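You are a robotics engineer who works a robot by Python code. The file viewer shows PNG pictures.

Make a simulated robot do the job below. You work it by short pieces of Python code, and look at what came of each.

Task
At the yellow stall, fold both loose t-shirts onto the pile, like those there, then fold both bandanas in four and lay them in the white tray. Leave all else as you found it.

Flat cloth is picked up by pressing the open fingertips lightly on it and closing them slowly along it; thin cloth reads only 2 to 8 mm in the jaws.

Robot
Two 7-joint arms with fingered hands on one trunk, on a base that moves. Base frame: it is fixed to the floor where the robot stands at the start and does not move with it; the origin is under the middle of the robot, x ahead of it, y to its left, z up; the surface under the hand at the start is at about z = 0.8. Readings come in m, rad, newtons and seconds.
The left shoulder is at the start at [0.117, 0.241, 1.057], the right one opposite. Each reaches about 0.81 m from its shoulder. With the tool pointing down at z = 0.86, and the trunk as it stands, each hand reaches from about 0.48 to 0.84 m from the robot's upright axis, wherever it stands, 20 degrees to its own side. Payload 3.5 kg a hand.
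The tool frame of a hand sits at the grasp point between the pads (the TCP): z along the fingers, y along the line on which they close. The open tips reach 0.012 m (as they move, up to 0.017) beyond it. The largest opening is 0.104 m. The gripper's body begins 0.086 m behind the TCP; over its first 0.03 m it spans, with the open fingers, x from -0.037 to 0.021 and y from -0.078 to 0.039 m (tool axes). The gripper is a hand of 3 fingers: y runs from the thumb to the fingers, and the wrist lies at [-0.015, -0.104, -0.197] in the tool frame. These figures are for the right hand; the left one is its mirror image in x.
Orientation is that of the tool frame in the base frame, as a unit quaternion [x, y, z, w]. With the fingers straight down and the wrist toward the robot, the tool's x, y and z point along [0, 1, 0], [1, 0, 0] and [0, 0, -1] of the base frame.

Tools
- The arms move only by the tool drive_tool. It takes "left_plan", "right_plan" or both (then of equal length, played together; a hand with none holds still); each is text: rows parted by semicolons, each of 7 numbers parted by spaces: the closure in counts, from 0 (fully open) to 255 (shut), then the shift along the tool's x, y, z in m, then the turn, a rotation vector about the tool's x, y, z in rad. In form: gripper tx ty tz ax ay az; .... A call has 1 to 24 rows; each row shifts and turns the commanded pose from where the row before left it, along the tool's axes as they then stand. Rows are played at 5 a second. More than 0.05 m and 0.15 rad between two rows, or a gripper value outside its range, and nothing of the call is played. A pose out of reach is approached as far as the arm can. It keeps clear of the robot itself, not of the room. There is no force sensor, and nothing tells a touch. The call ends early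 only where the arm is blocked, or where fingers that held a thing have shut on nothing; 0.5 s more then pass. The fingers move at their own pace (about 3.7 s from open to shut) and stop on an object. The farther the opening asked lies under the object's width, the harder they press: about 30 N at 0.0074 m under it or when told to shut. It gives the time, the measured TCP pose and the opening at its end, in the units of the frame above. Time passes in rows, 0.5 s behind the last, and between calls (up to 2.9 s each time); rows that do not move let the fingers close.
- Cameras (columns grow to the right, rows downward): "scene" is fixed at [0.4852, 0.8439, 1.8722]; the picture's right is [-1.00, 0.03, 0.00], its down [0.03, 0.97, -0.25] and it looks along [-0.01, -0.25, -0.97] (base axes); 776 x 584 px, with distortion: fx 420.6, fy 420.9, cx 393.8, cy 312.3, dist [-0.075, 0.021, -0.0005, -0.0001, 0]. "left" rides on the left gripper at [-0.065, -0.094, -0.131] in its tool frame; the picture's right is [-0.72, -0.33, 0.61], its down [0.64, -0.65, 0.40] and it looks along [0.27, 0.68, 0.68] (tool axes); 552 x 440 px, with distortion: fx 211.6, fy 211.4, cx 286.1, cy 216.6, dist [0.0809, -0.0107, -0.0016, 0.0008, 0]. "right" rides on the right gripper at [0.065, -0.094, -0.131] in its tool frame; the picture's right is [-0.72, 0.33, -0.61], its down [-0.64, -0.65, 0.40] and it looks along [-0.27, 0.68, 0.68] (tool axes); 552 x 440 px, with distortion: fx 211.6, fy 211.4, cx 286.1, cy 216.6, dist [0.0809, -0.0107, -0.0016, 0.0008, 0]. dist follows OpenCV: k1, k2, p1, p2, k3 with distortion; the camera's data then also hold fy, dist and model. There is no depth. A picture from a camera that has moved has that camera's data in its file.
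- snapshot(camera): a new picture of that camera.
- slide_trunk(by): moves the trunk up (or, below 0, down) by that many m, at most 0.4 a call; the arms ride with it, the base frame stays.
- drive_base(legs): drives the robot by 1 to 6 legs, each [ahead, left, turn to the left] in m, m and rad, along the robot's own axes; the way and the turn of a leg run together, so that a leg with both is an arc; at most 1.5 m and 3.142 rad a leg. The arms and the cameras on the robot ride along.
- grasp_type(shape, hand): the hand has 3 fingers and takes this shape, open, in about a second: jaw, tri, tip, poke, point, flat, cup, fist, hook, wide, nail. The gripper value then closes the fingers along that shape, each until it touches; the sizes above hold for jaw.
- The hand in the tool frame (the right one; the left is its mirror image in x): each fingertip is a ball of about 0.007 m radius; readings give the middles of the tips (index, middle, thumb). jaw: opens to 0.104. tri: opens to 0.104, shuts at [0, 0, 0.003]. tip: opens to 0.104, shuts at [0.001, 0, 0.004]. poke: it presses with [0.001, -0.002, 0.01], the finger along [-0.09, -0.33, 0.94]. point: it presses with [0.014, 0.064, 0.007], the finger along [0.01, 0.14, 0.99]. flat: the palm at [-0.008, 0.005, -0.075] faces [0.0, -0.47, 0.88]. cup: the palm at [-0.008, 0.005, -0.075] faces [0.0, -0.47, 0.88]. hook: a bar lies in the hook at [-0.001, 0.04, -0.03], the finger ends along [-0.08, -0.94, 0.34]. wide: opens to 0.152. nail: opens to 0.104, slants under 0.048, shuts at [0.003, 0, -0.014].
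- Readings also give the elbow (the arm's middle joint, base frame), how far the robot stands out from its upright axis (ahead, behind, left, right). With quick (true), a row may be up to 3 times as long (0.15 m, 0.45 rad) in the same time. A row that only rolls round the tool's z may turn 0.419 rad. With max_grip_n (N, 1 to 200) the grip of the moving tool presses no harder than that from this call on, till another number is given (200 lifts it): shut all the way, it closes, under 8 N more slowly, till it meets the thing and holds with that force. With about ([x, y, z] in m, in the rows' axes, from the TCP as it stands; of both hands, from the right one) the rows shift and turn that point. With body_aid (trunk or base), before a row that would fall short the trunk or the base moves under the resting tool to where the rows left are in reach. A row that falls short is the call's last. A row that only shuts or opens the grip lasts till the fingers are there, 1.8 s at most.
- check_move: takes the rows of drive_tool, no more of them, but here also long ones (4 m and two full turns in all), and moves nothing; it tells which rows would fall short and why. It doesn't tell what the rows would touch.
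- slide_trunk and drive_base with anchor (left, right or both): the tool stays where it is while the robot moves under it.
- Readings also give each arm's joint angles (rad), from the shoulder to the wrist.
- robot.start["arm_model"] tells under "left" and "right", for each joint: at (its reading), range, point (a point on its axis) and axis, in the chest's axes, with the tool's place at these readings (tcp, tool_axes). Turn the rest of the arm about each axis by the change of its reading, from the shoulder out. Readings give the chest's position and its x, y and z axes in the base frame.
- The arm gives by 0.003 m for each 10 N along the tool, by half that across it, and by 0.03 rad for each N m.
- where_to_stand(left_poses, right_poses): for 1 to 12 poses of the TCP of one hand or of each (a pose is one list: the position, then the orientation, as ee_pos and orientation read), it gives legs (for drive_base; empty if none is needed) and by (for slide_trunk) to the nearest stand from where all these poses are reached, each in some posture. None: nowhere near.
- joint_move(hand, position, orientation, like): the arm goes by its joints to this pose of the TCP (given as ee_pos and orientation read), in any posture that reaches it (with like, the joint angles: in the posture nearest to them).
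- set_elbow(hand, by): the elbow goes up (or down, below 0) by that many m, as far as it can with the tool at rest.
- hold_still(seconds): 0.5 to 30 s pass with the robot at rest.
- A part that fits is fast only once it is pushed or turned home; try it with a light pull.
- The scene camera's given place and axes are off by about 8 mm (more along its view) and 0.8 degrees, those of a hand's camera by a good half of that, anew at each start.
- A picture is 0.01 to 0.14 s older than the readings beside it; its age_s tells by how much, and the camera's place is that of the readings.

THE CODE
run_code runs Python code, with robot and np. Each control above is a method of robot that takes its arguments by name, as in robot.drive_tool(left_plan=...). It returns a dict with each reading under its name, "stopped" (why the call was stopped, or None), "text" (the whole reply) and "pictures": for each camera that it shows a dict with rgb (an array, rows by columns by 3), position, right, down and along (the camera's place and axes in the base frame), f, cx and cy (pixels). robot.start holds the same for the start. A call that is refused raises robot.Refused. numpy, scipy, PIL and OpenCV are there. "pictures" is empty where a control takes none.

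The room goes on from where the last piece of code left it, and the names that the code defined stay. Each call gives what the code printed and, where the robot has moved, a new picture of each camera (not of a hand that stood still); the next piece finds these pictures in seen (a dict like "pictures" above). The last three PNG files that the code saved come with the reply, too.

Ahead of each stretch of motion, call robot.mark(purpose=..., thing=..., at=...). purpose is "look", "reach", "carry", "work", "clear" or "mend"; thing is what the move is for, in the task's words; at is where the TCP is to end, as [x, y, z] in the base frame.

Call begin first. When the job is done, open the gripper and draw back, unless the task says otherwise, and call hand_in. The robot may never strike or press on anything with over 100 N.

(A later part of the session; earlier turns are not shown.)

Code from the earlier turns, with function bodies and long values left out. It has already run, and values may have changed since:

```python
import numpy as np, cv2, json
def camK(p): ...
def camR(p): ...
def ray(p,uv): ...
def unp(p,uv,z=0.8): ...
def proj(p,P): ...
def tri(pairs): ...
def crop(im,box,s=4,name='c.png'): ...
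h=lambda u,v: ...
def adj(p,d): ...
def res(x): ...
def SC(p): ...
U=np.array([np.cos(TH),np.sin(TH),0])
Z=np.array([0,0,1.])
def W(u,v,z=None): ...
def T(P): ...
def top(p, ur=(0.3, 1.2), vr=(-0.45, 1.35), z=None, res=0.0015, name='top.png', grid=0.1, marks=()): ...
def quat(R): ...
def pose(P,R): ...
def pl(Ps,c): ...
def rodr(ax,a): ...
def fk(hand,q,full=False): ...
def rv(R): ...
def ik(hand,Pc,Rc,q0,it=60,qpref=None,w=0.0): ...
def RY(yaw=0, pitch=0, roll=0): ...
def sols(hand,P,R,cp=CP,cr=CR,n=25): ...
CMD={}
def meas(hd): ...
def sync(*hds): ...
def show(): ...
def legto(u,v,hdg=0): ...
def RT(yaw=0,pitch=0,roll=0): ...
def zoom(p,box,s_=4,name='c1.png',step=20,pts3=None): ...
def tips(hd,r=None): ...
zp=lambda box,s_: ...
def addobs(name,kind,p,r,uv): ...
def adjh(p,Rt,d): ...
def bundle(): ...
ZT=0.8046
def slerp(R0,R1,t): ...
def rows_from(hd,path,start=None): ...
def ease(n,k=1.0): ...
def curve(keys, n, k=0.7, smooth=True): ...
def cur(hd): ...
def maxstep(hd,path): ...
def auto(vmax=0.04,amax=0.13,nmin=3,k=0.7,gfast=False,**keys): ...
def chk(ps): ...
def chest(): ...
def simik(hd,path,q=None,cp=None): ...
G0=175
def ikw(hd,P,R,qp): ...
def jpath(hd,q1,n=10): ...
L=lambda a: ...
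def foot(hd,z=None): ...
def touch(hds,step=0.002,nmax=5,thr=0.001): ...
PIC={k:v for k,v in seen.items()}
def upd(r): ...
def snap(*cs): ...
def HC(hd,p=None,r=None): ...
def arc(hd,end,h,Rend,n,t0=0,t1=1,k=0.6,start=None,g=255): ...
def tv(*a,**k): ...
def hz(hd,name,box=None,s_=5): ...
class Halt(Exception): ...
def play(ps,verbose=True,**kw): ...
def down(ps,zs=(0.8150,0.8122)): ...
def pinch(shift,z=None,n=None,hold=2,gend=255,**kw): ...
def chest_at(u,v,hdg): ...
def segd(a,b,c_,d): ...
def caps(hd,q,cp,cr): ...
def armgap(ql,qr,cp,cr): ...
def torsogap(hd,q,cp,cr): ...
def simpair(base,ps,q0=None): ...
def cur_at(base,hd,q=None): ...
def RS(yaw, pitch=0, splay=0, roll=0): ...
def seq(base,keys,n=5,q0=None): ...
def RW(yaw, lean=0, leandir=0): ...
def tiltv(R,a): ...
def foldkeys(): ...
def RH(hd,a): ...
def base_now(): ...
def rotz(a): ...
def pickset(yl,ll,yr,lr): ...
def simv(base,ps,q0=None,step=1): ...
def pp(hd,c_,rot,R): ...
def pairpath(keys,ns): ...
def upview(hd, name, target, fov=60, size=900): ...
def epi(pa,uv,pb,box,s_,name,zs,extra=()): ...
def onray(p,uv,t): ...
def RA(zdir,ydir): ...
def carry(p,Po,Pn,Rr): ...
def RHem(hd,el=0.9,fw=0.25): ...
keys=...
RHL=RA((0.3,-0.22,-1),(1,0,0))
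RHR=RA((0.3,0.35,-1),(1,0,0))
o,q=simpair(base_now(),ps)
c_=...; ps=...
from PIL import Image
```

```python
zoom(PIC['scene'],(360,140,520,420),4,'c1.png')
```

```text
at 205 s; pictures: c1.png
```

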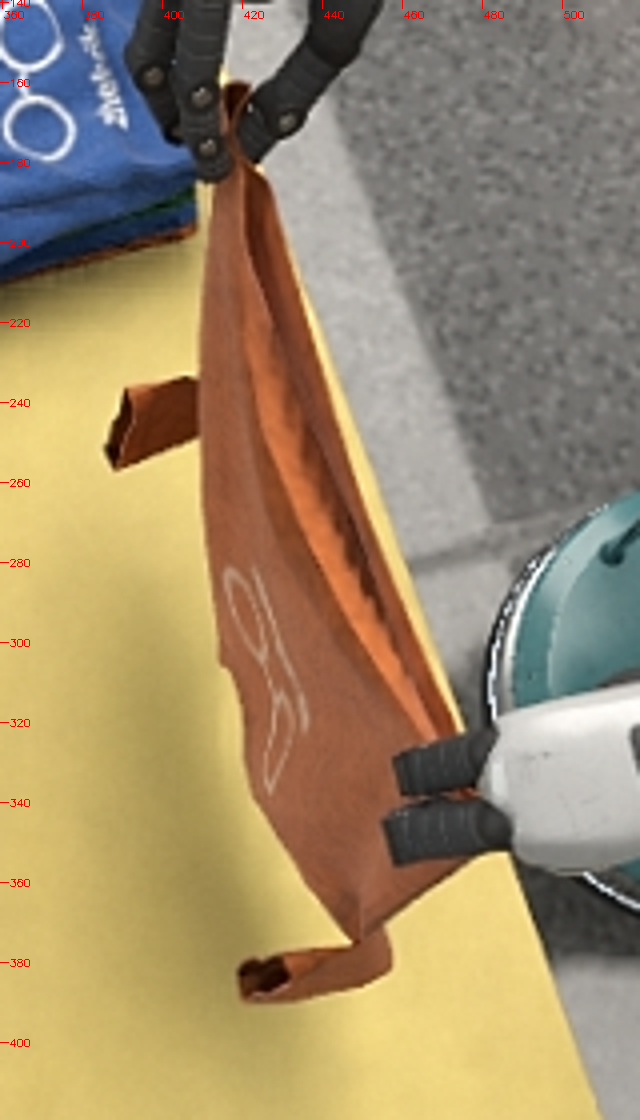

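```python
import linecache
import time; t0=time.time()
def RHs(hd,a,yl=80,yr=75,ll=22,lr=0): return tiltv(RW(-yl,ll,0),a) if hd=='left' else tiltv(RW(yr,lr,0),a)
print(T(RHs('left',35)[:,2]),T(RHs('right',35)[:,2]))
vc=0.49
for base in [(0.10,0.45,0),(0.10,0.55,-15),(0.13,0.55,-15),(0.13,0.62,-25),(0.10,0.62,-25),(0.13,0.7,-35)]:
  for yr,lr in((75,0),(50,0),(50,-10)):
    f=lambda hd,a:RHs(hd,a,80,yr,22,lr)
    keys={'left':[(W(0.80,0.5,1.0),f('left',0),255),(W(0.88,vc-0.15,ZT+0.01),f('left',0),255),(W(0.88,vc-0.09,ZT+0.06),f('left',15),255),(W(0.88,vc-0.03,ZT+0.03),f('left',35),255)],
          'right':[(W(0.6,0.25,1.0),f('right',0),255),(W(0.58,vc-0.24,ZT+0.01),f('right',0),255),(W(0.58,vc-0.09,ZT+0.12),f('right',15),255),(W(0.58,vc+0.05,ZT+0.03),f('right',35),255)]}
    print(base,yr,lr,simpair(base,seq(base,keys))[0])
print(time.time()-t0)
```

```text
[ 0.37460659 -0.53181081 -0.75950455] [ 2.03148154e-17 -5.73576436e-01 -8.19152044e-01]
(0.1, 0.45, 0) 75 0 {'eL': 0.0695, 'eR': 0.0003, 'gap': 0.012, 'low': 0.038, 'mar': 0.02, 'tg': 0.146, 'dq': 0.46}
(0.1, 0.45, 0) 50 0 {'eL': 0.0695, 'eR': 0.0001, 'gap': 0.013, 'low': 0.038, 'mar': 0.02, 'tg': 0.142, 'dq': 0.46}
(0.1, 0.45, 0) 50 -10 {'eL': 0.0695, 'eR': 0.0001, 'gap': 0.008, 'low': 0.038, 'mar': 0.02, 'tg': 0.144, 'dq': 0.46}
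(0.1, 0.55, -15) 75 0 {'eL': 1.0987, 'eR': 0.0, 'gap': 0.154, 'low': 0.064, 'mar': 0.02, 'tg': 0.095, 'dq': 1.69}
(0.1, 0.55, -15) 50 0 {'eL': 1.0987, 'eR': 0.0002, 'gap': 0.156, 'low': 0.064, 'mar': 0.02, 'tg': 0.095, 'dq': 1.69}
(0.1, 0.55, -15) 50 -10 {'eL': 1.0987, 'eR': 0.0002, 'gap': 0.147, 'low': 0.064, 'mar': 0.02, 'tg': 0.095, 'dq': 1.69}
(0.13, 0.55, -15) 75 0 {'eL': 1.1508, 'eR': 0.0, 'gap': 0.184, 'low': 0.08, 'mar': 0.02, 'tg': 0.097, 'dq': 1.79}
(0.13, 0.55, -15) 50 0 {'eL': 1.1508, 'eR': 0.0002, 'gap': 0.15, 'low': 0.08, 'mar': 0.02, 'tg': 0.097, 'dq': 1.79}
(0.13, 0.55, -15) 50 -10 {'eL': 1.1508, 'eR': 0.0002, 'gap': 0.173, 'low': 0.08, 'mar': 0.02, 'tg': 0.097, 'dq': 1.79}
(0.13, 0.62, -25) 75 0 {'eL': 0.0003, 'eR': 0.0, 'gap': 0.117, 'low': 0.038, 'mar': 0.16, 'tg': 0.147, 'dq': 0.53}
(0.13, 0.62, -25) 50 0 {'eL': 0.0003, 'eR': 0.0003, 'gap': 0.119, 'low': 0.038, 'mar': 0.17, 'tg': 0.12, 'dq': 0.53}
(0.13, 0.62, -25) 50 -10 {'eL': 0.0003, 'eR': 0.0002, 'gap': 0.105, 'low': 0.038, 'mar': 0.12, 'tg': 0.135, 'dq': 0.53}
(0.1, 0.62, -25) 75 0 {'eL': 1.1765, 'eR': 0.0, 'gap': 0.161, 'low': 0.067, 'mar': 0.02, 'tg': 0.097, 'dq': 1.79}
(0.1, 0.62, -25) 50 0 {'eL': 1.1765, 'eR': 0.0002, 'gap': 0.164, 'low': 0.067, 'mar': 0.02, 'tg': 0.097, 'dq': 1.79}
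(0.1, 0.62, -25) 50 -10 {'eL': 1.1765, 'eR': 0.0003, 'gap': 0.154, 'low': 0.067, 'mar': 0.02, 'tg': 0.097, 'dq': 1.79}
(0.13, 0.7, -35) 75 0 {'eL': 0.0027, 'eR': 0.449, 'gap': 0.087, 'low': 0.038, 'mar': 0.02, 'tg': 0.112, 'dq': 0.78}
(0.13, 0.7, -35) 50 0 {'eL': 0.0027, 'eR': 0.0001, 'gap': 0.119, 'low': 0.038, 'mar': 0.16, 'tg': 0.137, 'dq': 0.67}
(0.13, 0.7, -35) 50 -10 {'eL': 0.0027, 'eR': 0.0001, 'gap': 0.105, 'low': 0.038, 'mar': 0.11, 'tg': 0.138, 'dq': 0.67}
1.2615680694580078
at 205 s; pictures: none, as the robot has not moved
```

```python
def RO(hd,p): return RA((np.tan(np.radians(p)),-0.22 if hd=='left' else 0.3,-1),(1,0,0))
VH={'left':0.621,'right':0.357}
def both(keys): return {hd:[(W(u_,VH[hd],ZT+h_),RO(hd,p_),255) for u_,h_,p_ in keys] for hd in VH}
ps1=auto(**both([(0.435,0.45,10),(0.43,0.405,8),(0.47,0.35,8),(0.555,0.285,10)]),vmax=0.03,k=0.7)
o,q=simpair(base_now(),ps1); c_=chk(ps1); print(o,c_,len(ps1['left']))
b2=(0.15,0.468,0.5)
ps3=seq(b2,both([(0.82,0.2,8),(0.885,0.08,0),(0.895,0.025,-8)]),q0=q)
print(simpair(b2,ps3,q0=q)[0])
```

```text
{'eL': 0.0002, 'eR': 0.0001, 'gap': 0.153, 'low': 0.204, 'mar': 0.04, 'tg': 0.159, 'dq': 0.1} every row is in reach 16
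{'eL': 0.0, 'eR': 0.0, 'gap': 0.156, 'low': 0.158, 'mar': 0.46, 'tg': 0.187, 'dq': 0.12}
at 207 s; pictures: scene
```

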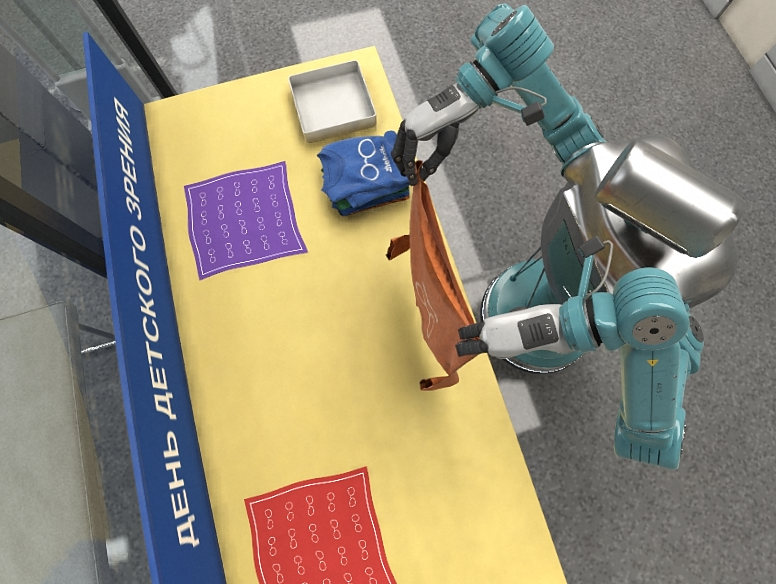

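```python
ps1=auto(**both([(0.44,0.45,20),(0.432,0.405,18),(0.47,0.35,15),(0.555,0.285,12)]),vmax=0.03,k=0.7)
o,q=simpair(base_now(),ps1); c_=chk(ps1); print(o,c_,len(ps1['left']))
robot.mark(purpose='work',thing='orange t-shirt, lay it flat print down',at=L(W(0.895,0.621,ZT+0.025)))
if 'short' not in c_:
    r=play(ps1); snap('scene'); zoom(PIC['scene'],(340,170,520,420),4,'c1.png')
```

```text
{'eL': 0.0002, 'eR': 0.0002, 'gap': 0.145, 'low': 0.204, 'mar': 0.1, 'tg': 0.139, 'dq': 0.1} every row is in reach 16
t 211.1 stopped None base uv [-0.026  0.468] hdg 0.5 chest [0.069 0.467 1.062]
left uvz [0.5549 0.6214 1.0897] err [-0.1  0.4  0.1] rot 0.3 w 0.0061 elbow [0.31 0.9  1.13] q [ 2.12  0.77 -1.22  1.91  1.22 -1.5   1.21] tips [[-0.0059, 0.0095, 0.0036], [0.0092, 0.0071, 0.0028], [-0.0006, -0.0056, 0.002]]
right uvz [0.5559 0.3566 1.0897] err [ 0.9 -0.4  0.1] rot 0.4 w 0.0029 elbow [0.31 0.05 1.17] q [ 2.33  0.74 -1.5   1.9   1.31 -1.31  1.38] tips [[0.0049, 0.0064, 0.0048], [-0.0098, 0.0051, 0.0017], [0.0003, -0.0056, 0.0003]]
at 211 s; pictures: scene, right, left, c1.png
```

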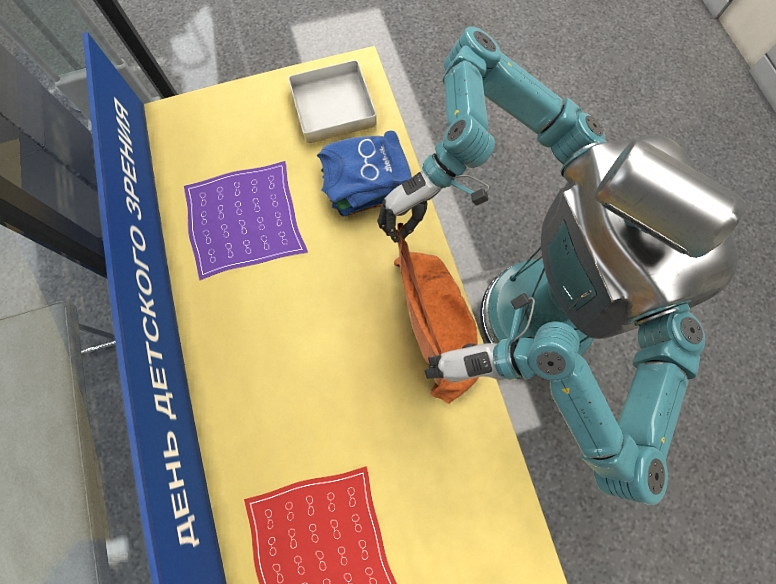

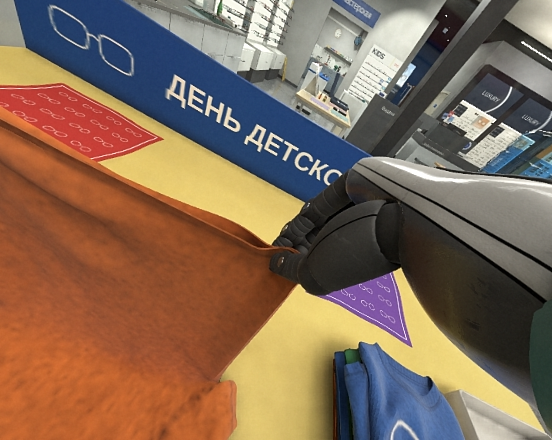

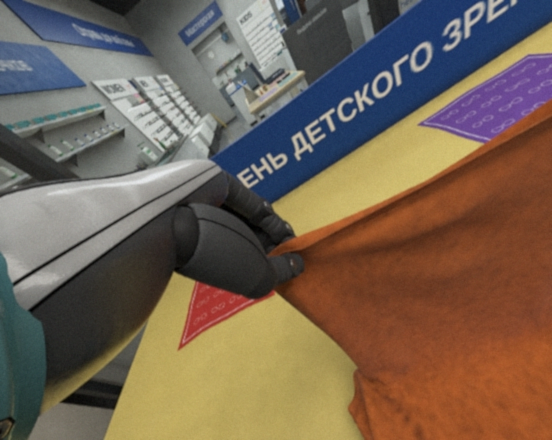

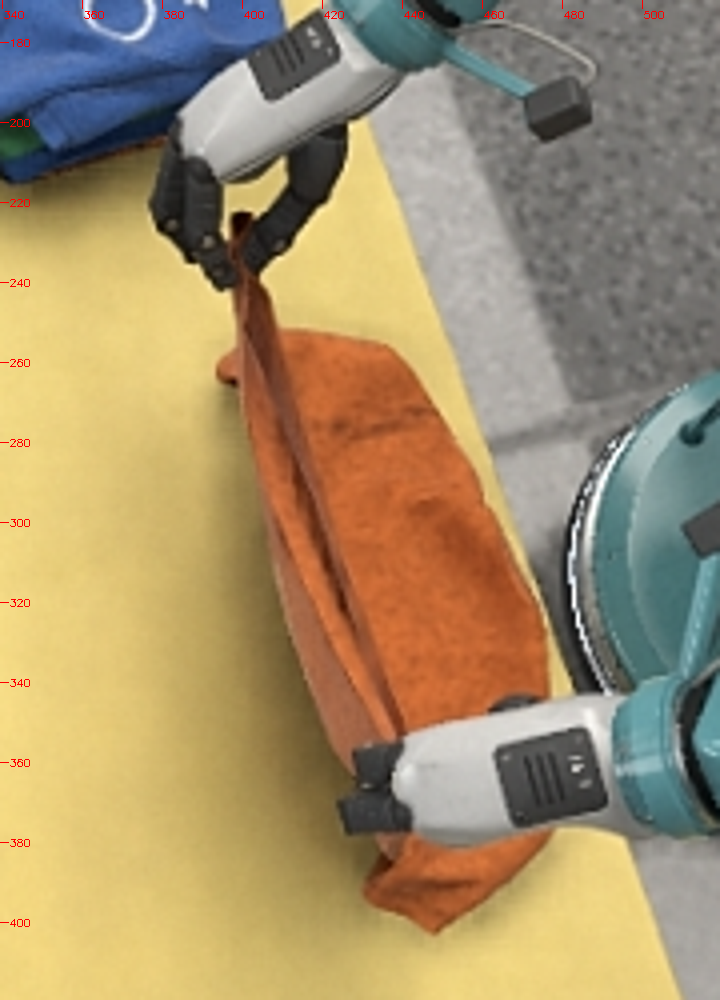

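```python
r=upd(robot.drive_base(legs=[legto(0.145,0.485,0)])); sync(); show()
VH={'left':0.632,'right':0.366}
ps=auto(**both([(0.83,0.2,8),(0.895,0.09,0),(0.905,0.035,-10)]),vmax=0.03,k=0.7)
o,q=simpair(base_now(),ps); c_=chk(ps); print(o,c_,len(ps['left']))
if 'short' not in c_:
    r=play(ps); tv((0.36,1.0),(0.17,0.83),0.0007)
```

```text
t 213.8 stopped None base uv [0.141 0.485] hdg -0.2 chest [0.238 0.483 1.062]
left uvz [0.7256 0.6338 1.0896] err [0. 0. 0.] rot 0.0 w 0.0061 elbow [0.48 0.91 1.13] q [ 2.12  0.77 -1.22  1.91  1.23 -1.5   1.21] tips [[-0.0059, 0.0095, 0.0036], [0.0092, 0.0071, 0.0028], [-0.0006, -0.0056, 0.002]]
right uvz [0.7245 0.369  1.0896] err [0. 0. 0.] rot 0.0 w 0.0029 elbow [0.47 0.06 1.17] q [ 2.33  0.74 -1.5   1.9   1.31 -1.31  1.38] tips [[0.0049, 0.0064, 0.0048], [-0.0098, 0.0051, 0.0017], [0.0003, -0.0056, 0.0003]]
{'eL': 0.0001, 'eR': 0.0002, 'gap': 0.154, 'low': 0.171, 'mar': 0.4, 'tg': 0.179, 'dq': 0.15} every row is in reach 16
t 217.8 stopped None base uv [0.142 0.485] hdg -0.2 chest [0.239 0.483 1.062]
left uvz [0.9058 0.632  0.8393] err [ 0.8  0.  -0.3] rot 0.3 w 0.0061 elbow [0.56 0.74 1.04] q [ 1.76  0.15 -1.26  0.44  1.34 -1.1   0.31] tips [[-0.0054, 0.0076, 0.0041], [0.0092, 0.0071, 0.0028], [-0.0006, -0.0056, 0.002]]
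right uvz [0.9056 0.3661 0.8396] err [ 0.6  0.1 -0. ] rot 0.3 w 0.0029 elbow [0.56 0.24 1.04] q [ 1.79  0.12 -1.45  0.43  1.57 -1.02  0.34] tips [[0.0065, 0.0081, 0.0038], [-0.0098, 0.0051, 0.0017], [0.001, -0.0048, 0.0012]]
at 218 s; pictures: scene, right, left, top.png
```

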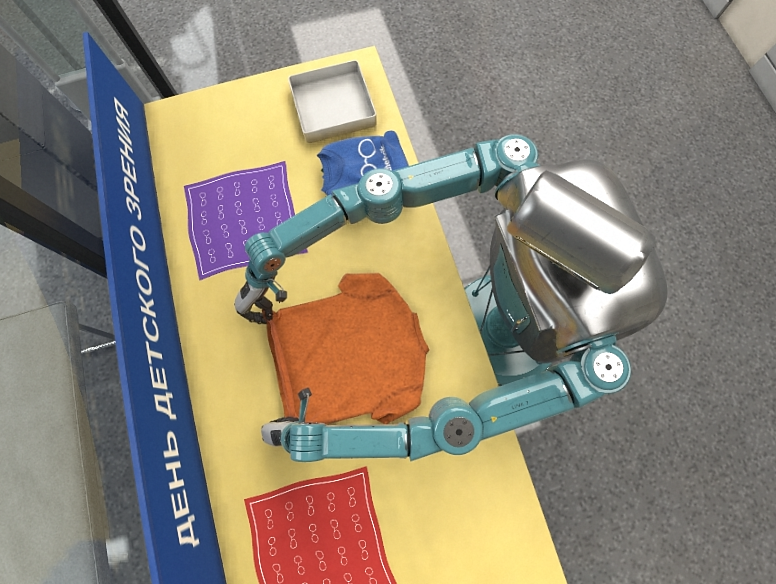

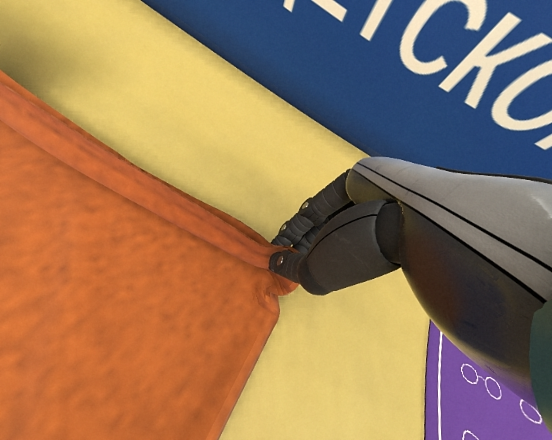

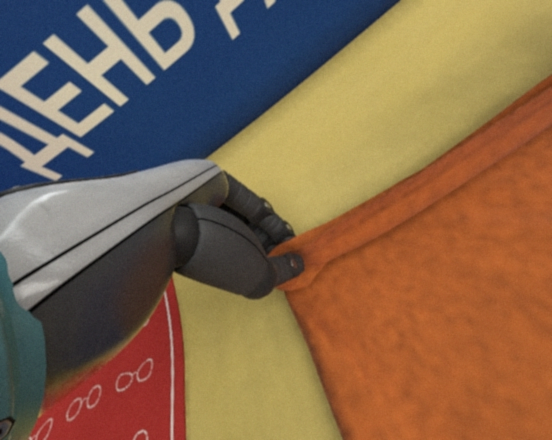

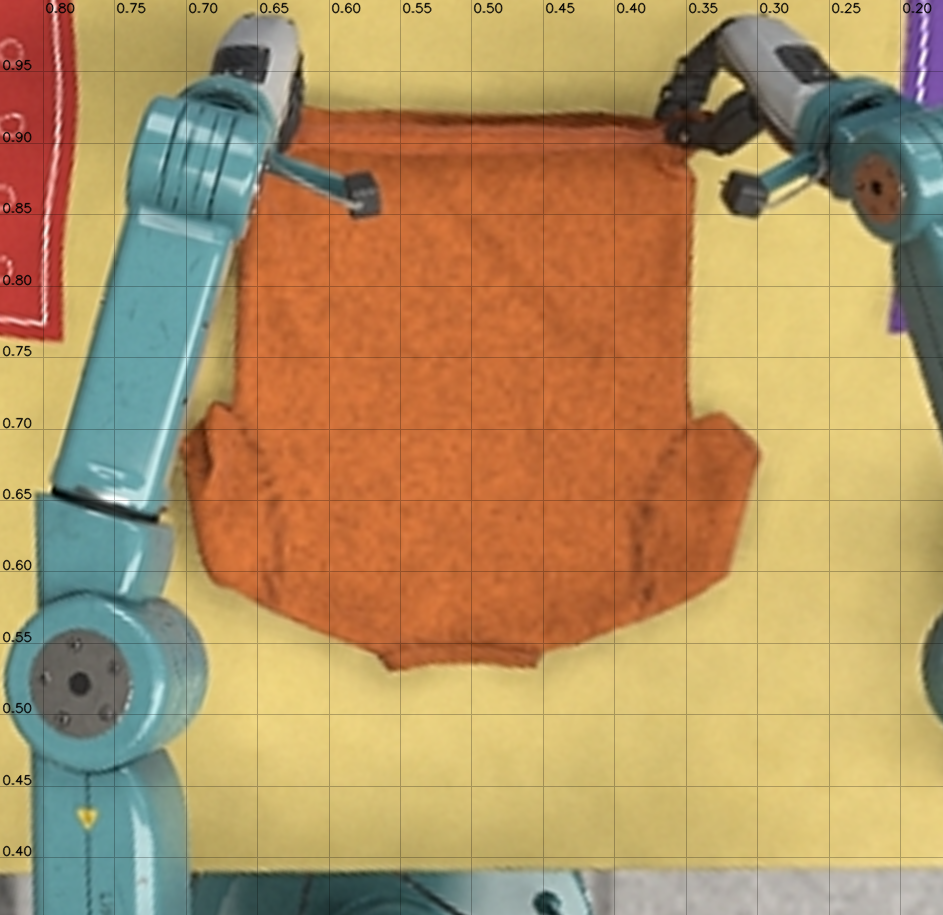

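```python
robot.mark(purpose='clear',thing='orange t-shirt',at=L(W(0.95,0.632,ZT+0.08)))
ps={}
for hd in VH:
    P,R=CMD[hd]; P1_=P+0.007*U-0.011*Z; p=[(P+(P1_-P)*0.5,R,255),(P1_,R,255)]
    for i in range(1,6): p.append((P1_+U*0.003*i,slerp(R,RO(hd,-4),i/5),255-16*i))
    p+=curve([p[-1],(W(0.945,VH[hd],ZT+0.022),RO(hd,5),G0),(W(0.968,VH[hd],ZT+0.026),RO(hd,14),G0),(W(0.972,VH[hd],ZT+0.055),RO(hd,18),G0),(W(0.93,VH[hd],ZT+0.10),RO(hd,15),G0)],12,k=0.5)
    ps[hd]=p
c_=chk(ps);print(c_,[maxstep(hd,ps[hd]) for hd in ps],simpair(base_now(),ps)[0])
if 'short' not in c_:
    r=play(ps); tv((0.46,1.0),(0.22,0.78),0.0006)
```

```text
left hand would fall short: row 2 (row 2: the arm is stretched; short by 0.005 m and 0.0 rad; another posture of the arm reaches the last pose; with body_aid the robot looks for a place from which the rows are in reach) | right hand would fall short: row 2 (row 2: the arm is stretched; short by 0.006 m and 0.0 rad; another posture of the arm reaches the last pose; with body_aid the robot looks for a place from which the rows are in reach) [(np.float64(0.01868163706396317), np.float64(0.06486622670350023)), (np.float64(0.01838503539210503), np.float64(0.06402793211203144))] {'eL': 0.0011, 'eR': 0.9377, 'gap': 0.038, 'low': 0.123, 'mar': 0.02, 'tg': 0.075, 'dq': 1.85}
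at 218 s; pictures: scene
```

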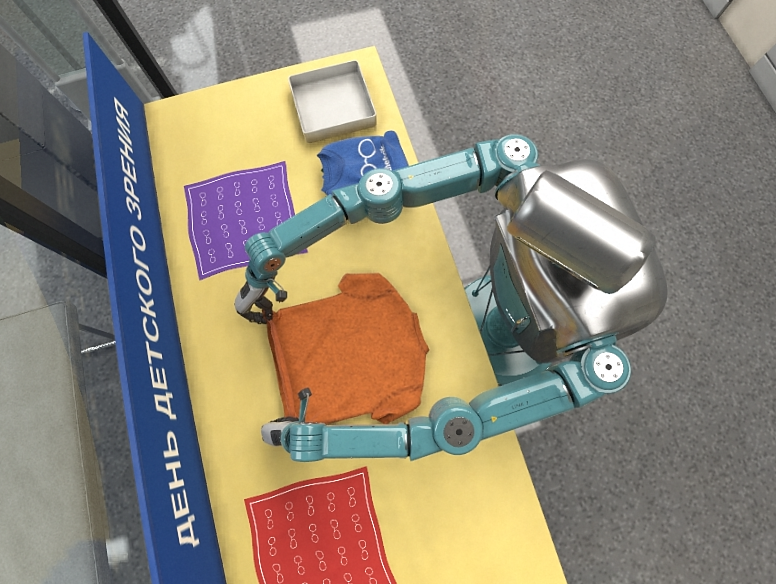

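```python
ps={}
for hd in VH:
    P,R=CMD[hd]; P1_=P+0.006*U-0.011*Z; R1=RO(hd,-5); p=[(P+(P1_-P)*0.5,slerp(R,R1,0.5),255),(P1_,R1,255)]
    for i in range(1,6): p.append((P1_+U*0.003*i,slerp(R1,RO(hd,1),i/5),255-16*i))
    p+=curve([p[-1],(W(0.945,VH[hd],ZT+0.023),RO(hd,8),G0),(W(0.968,VH[hd],ZT+0.026),RO(hd,16),G0),(W(0.972,VH[hd],ZT+0.055),RO(hd,19),G0),(W(0.93,VH[hd],ZT+0.10),RO(hd,15),G0)],12,k=0.5)
    ps[hd]=p
c_=chk(ps);print(c_,[maxstep(hd,ps[hd]) for hd in ps],simpair(base_now(),ps)[0])
if 'short' not in c_:
    r=play(ps); tv((0.46,1.0),(0.22,0.78),0.0006)
```

```text
every row is in reach [(np.float64(0.02101652562479818), np.float64(0.05697350512409429)), (np.float64(0.020996510037101554), np.float64(0.056496098201705536))] {'eL': 0.0003, 'eR': 0.0003, 'gap': 0.149, 'low': 0.121, 'mar': 0.53, 'tg': 0.203, 'dq': 0.17}
t 222.5 stopped None base uv [0.142 0.485] hdg -0.2 chest [0.239 0.483 1.061]
left uvz [0.931  0.6316 0.9046] err [ 1.  -0.4  0. ] rot 0.2 w 0.0317 elbow [0.54 0.83 1.04] q [ 1.78  0.45 -1.43  1.11  0.95 -0.86  0.94] tips [[-0.0061, 0.0234, 0.0042], [0.0113, 0.0236, 0.0039], [0.0008, -0.0244, 0.0027]]
right uvz [0.9299 0.3653 0.9049] err [-0.1 -0.7  0.3] rot 0.2 w 0.0308 elbow [0.55 0.15 1.07] q [ 1.91  0.41 -1.68  1.1   1.09 -0.73  1.1 ] tips [[0.0064, 0.0245, 0.0043], [-0.0117, 0.0238, 0.004], [-0.0002, -0.024, 0.003]]
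at 222 s; pictures: scene, right, left, top.png
```

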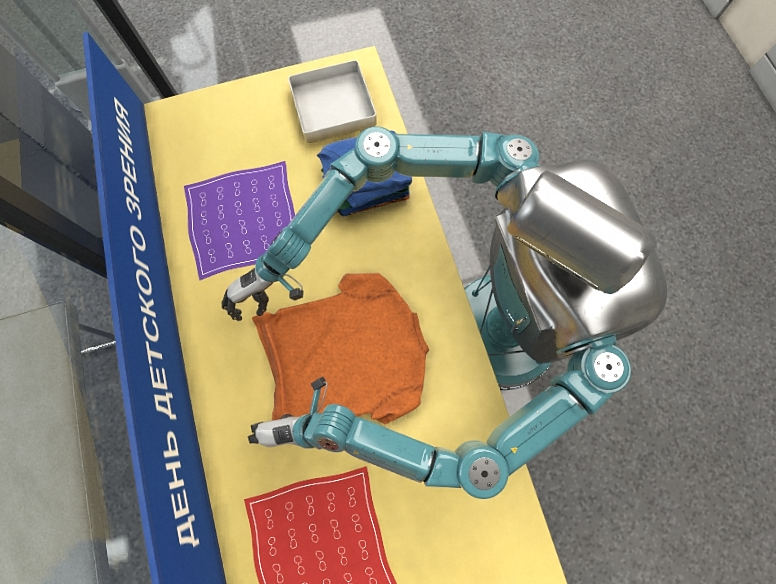

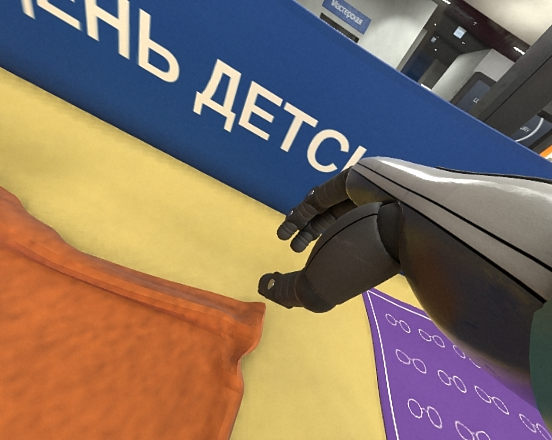

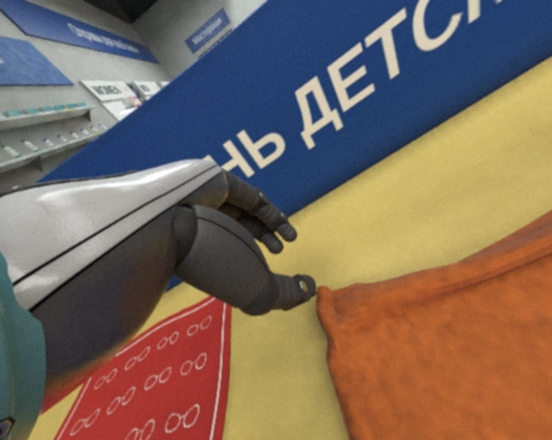

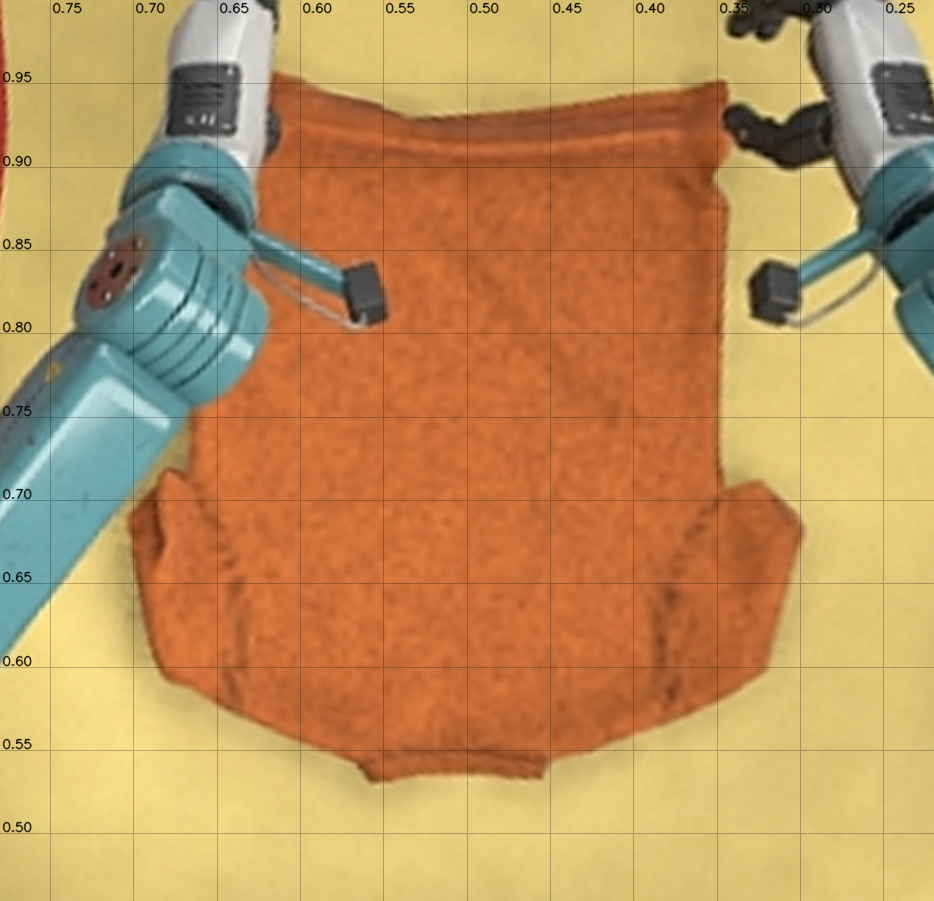

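```python
G1=195
for base in [(0.14,0.62,-25),(0.14,0.58,-22),(0.14,0.66,-28),(0.14,0.56,-28),(0.14,0.6,-32)]:
  for yl,ll,yr,lr in((85,22,75,0),(85,15,80,5),(85,28,80,10)):
    f=lambda hd,a:RHs(hd,a,yl,yr,ll,lr)
    keys={'left':[(W(0.925,0.37,ZT+0.045),f('left',0),255),(W(0.925,0.37,ZT+0.01),f('left',0),255),(W(0.925,0.42,ZT+0.05),f('left',20),255),(W(0.925,0.457,ZT+0.03),f('left',38),255),(W(0.925,0.46,ZT+0.025),f('left',5),255),(W(0.925,0.53,ZT+0.025),f('left',-8),255)],
          'right':[(W(0.63,0.335,ZT+0.045),f('right',0),255),(W(0.63,0.335,ZT+0.01),f('right',0),255),(W(0.63,0.42,ZT+0.08),f('right',20),255),(W(0.63,0.48,ZT+0.03),f('right',38),255),(W(0.63,0.48,ZT+0.03),f('right',5),255),(W(0.63,0.56,ZT+0.03),f('right',-8),255)]}
    print(base,yl,ll,yr,lr,simpair(base,seq(base,keys))[0])
```

```text
(0.14, 0.62, -25) 85 22 75 0 {'eL': 0.0225, 'eR': 0.0002, 'gap': 0.125, 'low': 0.03, 'mar': 0.09, 'tg': 0.142, 'dq': 0.57}
(0.14, 0.62, -25) 85 15 80 5 {'eL': 0.0442, 'eR': 0.0002, 'gap': 0.144, 'low': 0.041, 'mar': 0.02, 'tg': 0.143, 'dq': 0.61}
(0.14, 0.62, -25) 85 28 80 10 {'eL': 0.0013, 'eR': 0.0002, 'gap': 0.129, 'low': 0.02, 'mar': 0.16, 'tg': 0.143, 'dq': 0.59}
(0.14, 0.58, -22) 85 22 75 0 {'eL': 1.0258, 'eR': 0.0002, 'gap': 0.062, 'low': 0.078, 'mar': 0.02, 'tg': 0.075, 'dq': 1.65}
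(0.14, 0.58, -22) 85 15 80 5 {'eL': 0.0362, 'eR': 0.0002, 'gap': 0.138, 'low': 0.041, 'mar': 0.02, 'tg': 0.137, 'dq': 0.55}
(0.14, 0.58, -22) 85 28 80 10 {'eL': 0.0003, 'eR': 0.0002, 'gap': 0.129, 'low': 0.02, 'mar': 0.22, 'tg': 0.136, 'dq': 0.53}
(0.14, 0.66, -28) 85 22 75 0 {'eL': 0.0353, 'eR': 0.0002, 'gap': 0.125, 'low': 0.03, 'mar': 0.08, 'tg': 0.147, 'dq': 0.62}
(0.14, 0.66, -28) 85 15 80 5 {'eL': 0.0542, 'eR': 0.0002, 'gap': 0.144, 'low': 0.041, 'mar': 0.07, 'tg': 0.149, 'dq': 0.66}
(0.14, 0.66, -28) 85 28 80 10 {'eL': 1.1104, 'eR': 0.0002, 'gap': 0.047, 'low': 0.063, 'mar': 0.02, 'tg': 0.075, 'dq': 1.7}
(0.14, 0.56, -28) 85 22 75 0 {'eL': 0.0003, 'eR': 0.0415, 'gap': 0.125, 'low': 0.03, 'mar': 0.02, 'tg': 0.122, 'dq': 0.52}
(0.14, 0.56, -28) 85 15 80 5 {'eL': 0.0003, 'eR': 0.0296, 'gap': 0.144, 'low': 0.041, 'mar': 0.02, 'tg': 0.123, 'dq': 0.55}
(0.14, 0.56, -28) 85 28 80 10 {'eL': 0.0003, 'eR': 0.0105, 'gap': 0.129, 'low': 0.02, 'mar': 0.02, 'tg': 0.119, 'dq': 0.53}
(0.14, 0.6, -32) 85 22 75 0 {'eL': 0.0003, 'eR': 0.0368, 'gap': 0.125, 'low': 0.03, 'mar': 0.02, 'tg': 0.124, 'dq': 0.58}
(0.14, 0.6, -32) 85 15 80 5 {'eL': 0.0003, 'eR': 0.0232, 'gap': 0.144, 'low': 0.041, 'mar': 0.02, 'tg': 0.125, 'dq': 0.61}
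(0.14, 0.6, -32) 85 28 80 10 {'eL': 0.0002, 'eR': 0.0009, 'gap': 0.129, 'low': 0.02, 'mar': 0.02, 'tg': 0.12, 'dq': 0.6}
at 222 s; pictures: none, as the robot has not moved
```

```python
def tipsT(hd,g):
    y=0.0075+(255-g)*(0.024-0.0075)/80; s=1 if hd=='right' else -1
    return np.array([[0.0062*s,y,0.0042],[-0.0113*s,y,0.004],[0,-y,0.003]])
def tipz(hd,R,g): return (tipsT(hd,g)@R.T)[:,2]
f1=lambda hd,a:RHs(hd,a,85,72,24,10)
for hd,g in(('left',G1),('right',G0)):
    for a in(-8,-4,0,4): print(hd,a,(tipz(hd,f1(hd,a),g)*1000).round(1))
base=(0.14,0.58,-25)
keys={'left':[(W(0.925,0.37,ZT+0.045),f1('left',0),255),(W(0.925,0.37,ZT+0.01),f1('left',-4),255),(W(0.925,0.42,ZT+0.05),f1('left',20),255),(W(0.925,0.457,ZT+0.03),f1('left',38),255),(W(0.925,0.46,ZT+0.025),f1('left',5),255),(W(0.925,0.53,ZT+0.025),f1('left',-8),255)],
      'right':[(W(0.63,0.335,ZT+0.045),f1('right',0),255),(W(0.63,0.335,ZT+0.01),f1('right',0),255),(W(0.63,0.42,ZT+0.08),f1('right',20),255),(W(0.63,0.48,ZT+0.03),f1('right',38),255),(W(0.63,0.48,ZT+0.03),f1('right',5),255),(W(0.63,0.56,ZT+0.03),f1('right',-8),255)]}
o,q=simpair(base,seq(base,keys));print(o)
if o['eL']<0.002 and o['eR']<0.002:
    robot.mark(purpose='reach',thing='orange t-shirt, right sleeve and hem corner',at=L(W(0.63,0.335,ZT+0.01)))
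    r=upd(robot.drive_base(legs=[legto(*base)])); sync(); show()
    ps=auto(left=[(W(0.925,0.375,ZT+0.08),RW(-60,20,0),G1),(W(0.925,0.37,ZT+0.045),f1('left',-4),G1)],right=[(W(0.66,0.30,ZT+0.09),RW(45,10,0),G0),(W(0.63,0.335,ZT+0.05),f1('right',0),G0)],gfast=True)
    o,q=simpair(base_now(),ps); c_=chk(ps);print(o,c_,len(ps['left']))
    if 'short' not in c_ and o['gap']>0.015:
        r=play(ps); snap('left','right')
        zoom(HC('right'),(130,110,420,380),4,'c1.png',pts3=np.r_[tips('right'),foot('right',ZT+0.007)])
        zoom(HC('left'),(170,110,460,380),4,'c2.png',pts3=np.r_[tips('left'),foot('left',ZT+0.007)])
        print(T(tips('left')).round(3),T(tips('right')).round(3))
```

```text
left -8 [-8.4 -1.  -0.7]
left -4 [-7.   0.3 -2.1]
left 0 [-5.6  1.6 -3.4]
left 4 [-4.2  2.9 -4.8]
right -8 [-0.4  1.9 -7.4]
right -4 [-2.1  0.6 -5.8]
right 0 [-3.9 -0.8 -4.2]
right 4 [-5.6 -2.1 -2.6]
{'eL': 0.0003, 'eR': 0.0002, 'gap': 0.135, 'low': 0.027, 'mar': 0.16, 'tg': 0.127, 'dq': 0.48}
t 224.3 stopped None base uv [0.14 0.58] hdg -24.4 chest [0.228 0.538 1.061]
left uvz [0.9191 0.387  0.905 ] err [0. 0. 0.] rot 0.0 w 0.0317 elbow [0.65 0.73 1.04] q [ 1.78  0.45 -1.43  1.12  0.96 -0.86  0.94] tips [[-0.0061, 0.0234, 0.0042], [0.0113, 0.0236, 0.0039], [0.0008, -0.0244, 0.0027]]
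right uvz [0.8088 0.1451 0.9045] err [0. 0. 0.] rot 0.0 w 0.0308 elbow [0.37 0.11 1.07] q [ 1.91  0.4  -1.68  1.09  1.09 -0.72  1.1 ] tips [[0.0064, 0.0245, 0.0043], [-0.0117, 0.0238, 0.004], [-0.0002, -0.024, 0.003]]
{'eL': 0.0003, 'eR': 0.0003, 'gap': 0.13, 'low': 0.121, 'mar': 0.35, 'tg': 0.191, 'dq': 0.16} every row is in reach 19
t 228.6 stopped None base uv [0.14 0.58] hdg -24.4 chest [0.228 0.538 1.061]
left uvz [0.9248 0.3699 0.8498] err [-0.2 -0.1  0.2] rot 0.2 w 0.0249 elbow [0.62 0.62 1.04] q [ 1.77  0.09 -1.32  0.38  1.54 -0.9  -1.01] tips [[-0.0063, 0.0187, 0.0038], [0.0105, 0.0188, 0.0041], [0.0009, -0.0201, 0.0025]]
right uvz [0.63   0.3348 0.8549] err [-0.  -0.2  0.3] rot 0.3 w 0.0308 elbow [0.34 0.08 1.06] q [ 1.85  0.53 -1.61  1.63  1.9  -0.88 -0.77] tips [[0.0064, 0.0245, 0.0043], [-0.0117, 0.0238, 0.004], [-0.0002, -0.024, 0.003]]
[[0.922 0.351 0.843]
 [0.938 0.352 0.85 ]
 [0.925 0.39  0.849]] [[0.632 0.36  0.851]
 [0.649 0.354 0.854]
 [0.623 0.312 0.851]]
at 229 s; pictures: scene, right, left, c1.png, c2.png
```

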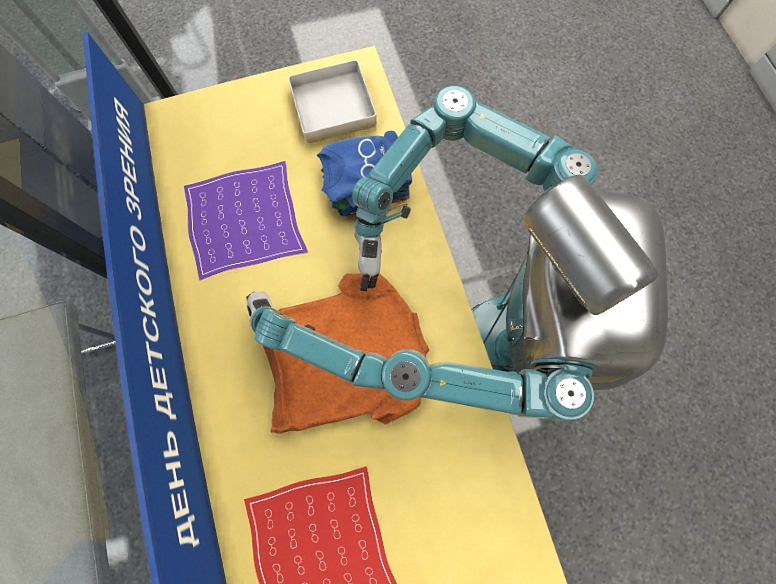

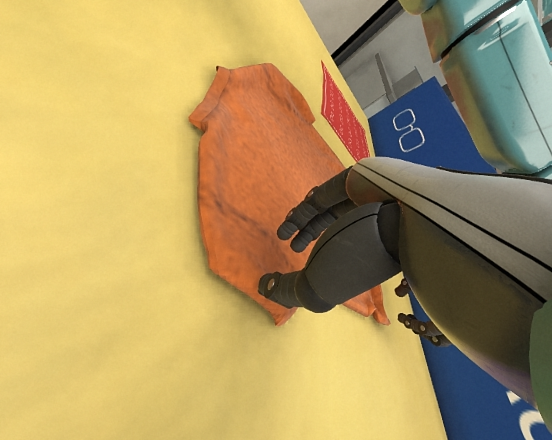

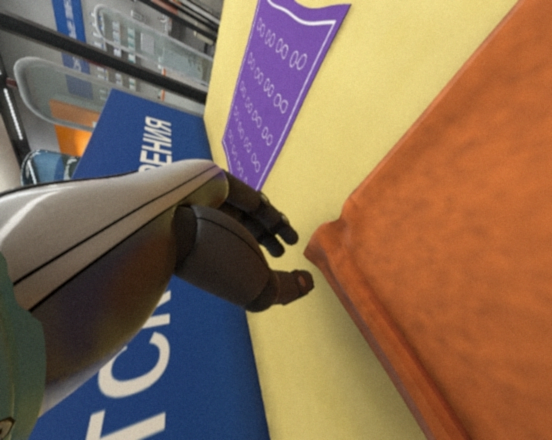

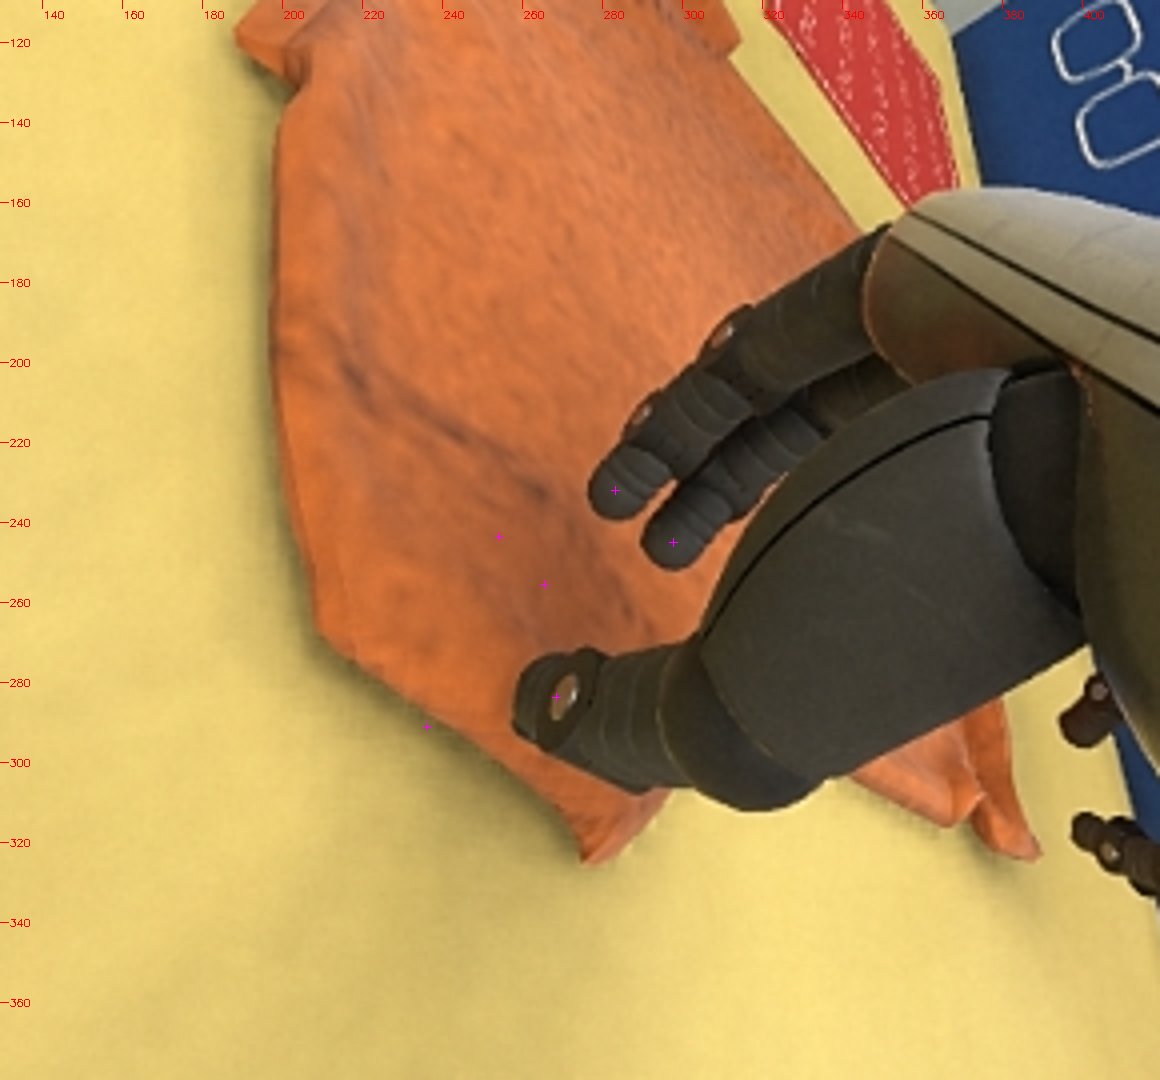

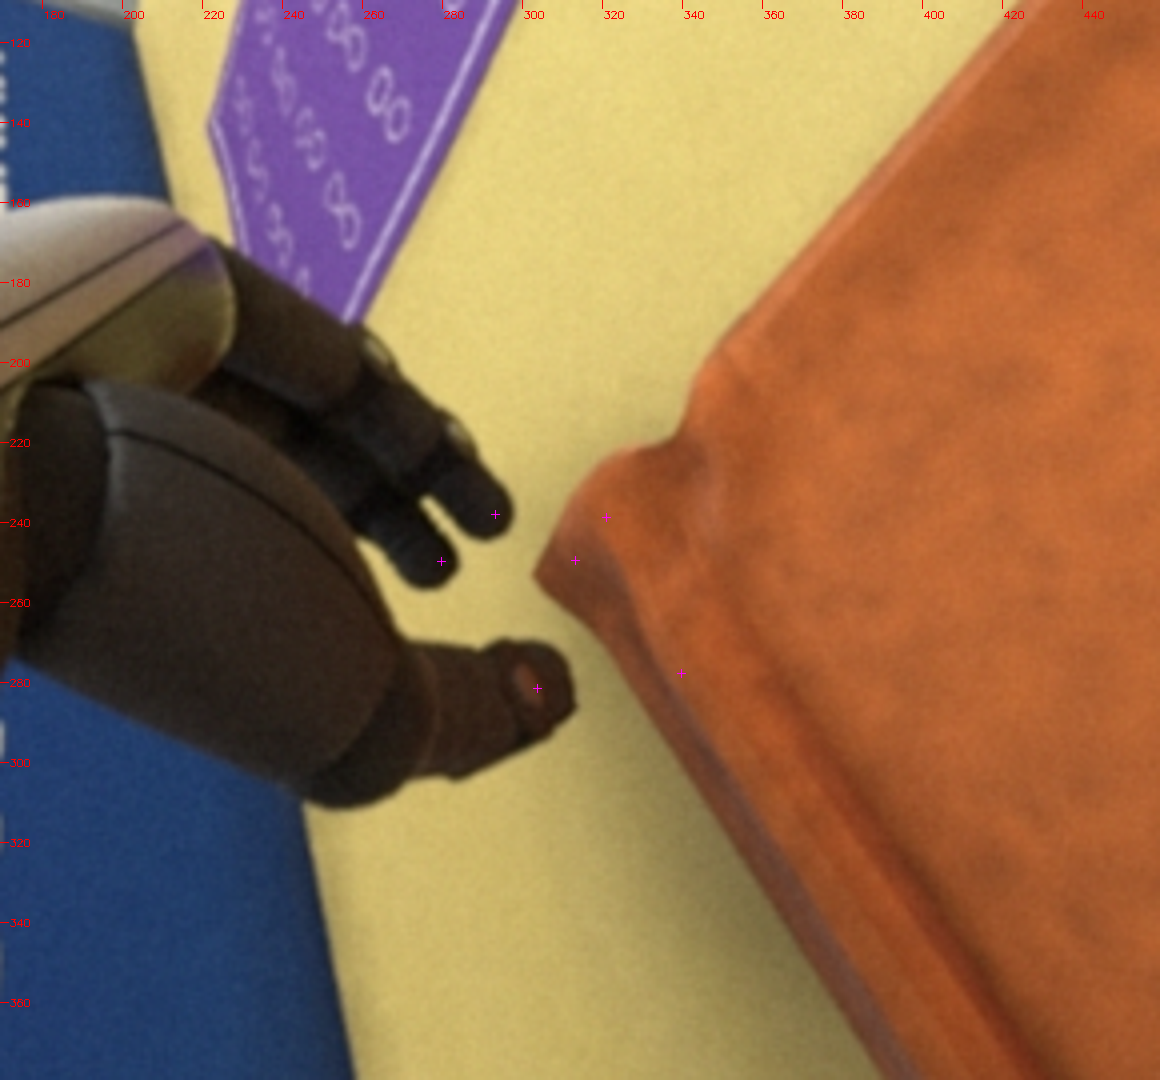

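```python
snap('scene'); sc=SC(PIC['scene']); pr=HC('right'); pl=HC('left')
for uv,tp in(((208.5,267),(0.598,0.322)),((276,325),(0.683,0.298)),((188,118),(0.533,0.455))):
    X,e=tri([(pr,uv),(sc,proj(sc,W(*tp,ZT)))]); print(T(X).round(4),np.round(e,4))
X,e=tri([(pl,(303,252)),(pr,(389,323))]); print('hem corner',T(X).round(4),np.round(e,4))
X,e=tri([(pl,(303,252)),(sc,proj(sc,W(0.951,0.345,ZT)))]); print('hem corner',T(X).round(4),np.round(e,4))
for uv in((345,200),(370,173),(430,110)): print(T(unp(pl,uv,ZT+0.003)).round(4))
tv((0.46,1.0),(0.22,0.78),0.0006)
```

```text
[0.597  0.3236 0.8066] [0.0014 0.0014]
[0.6831 0.297  0.8021] [0.0001 0.0001]
[0.5325 0.4551 0.8048] [0.0005 0.0005]
hem corner [0.9497 0.3461 0.8139] [0.0005 0.0005]
hem corner [0.9475 0.3484 0.8166] [0.0007 0.0007]
[0.8809 0.3419 0.8076]
[0.851  0.3446 0.8076]
[0.8024 0.3495 0.8076]
at 229 s; pictures: top.png
```

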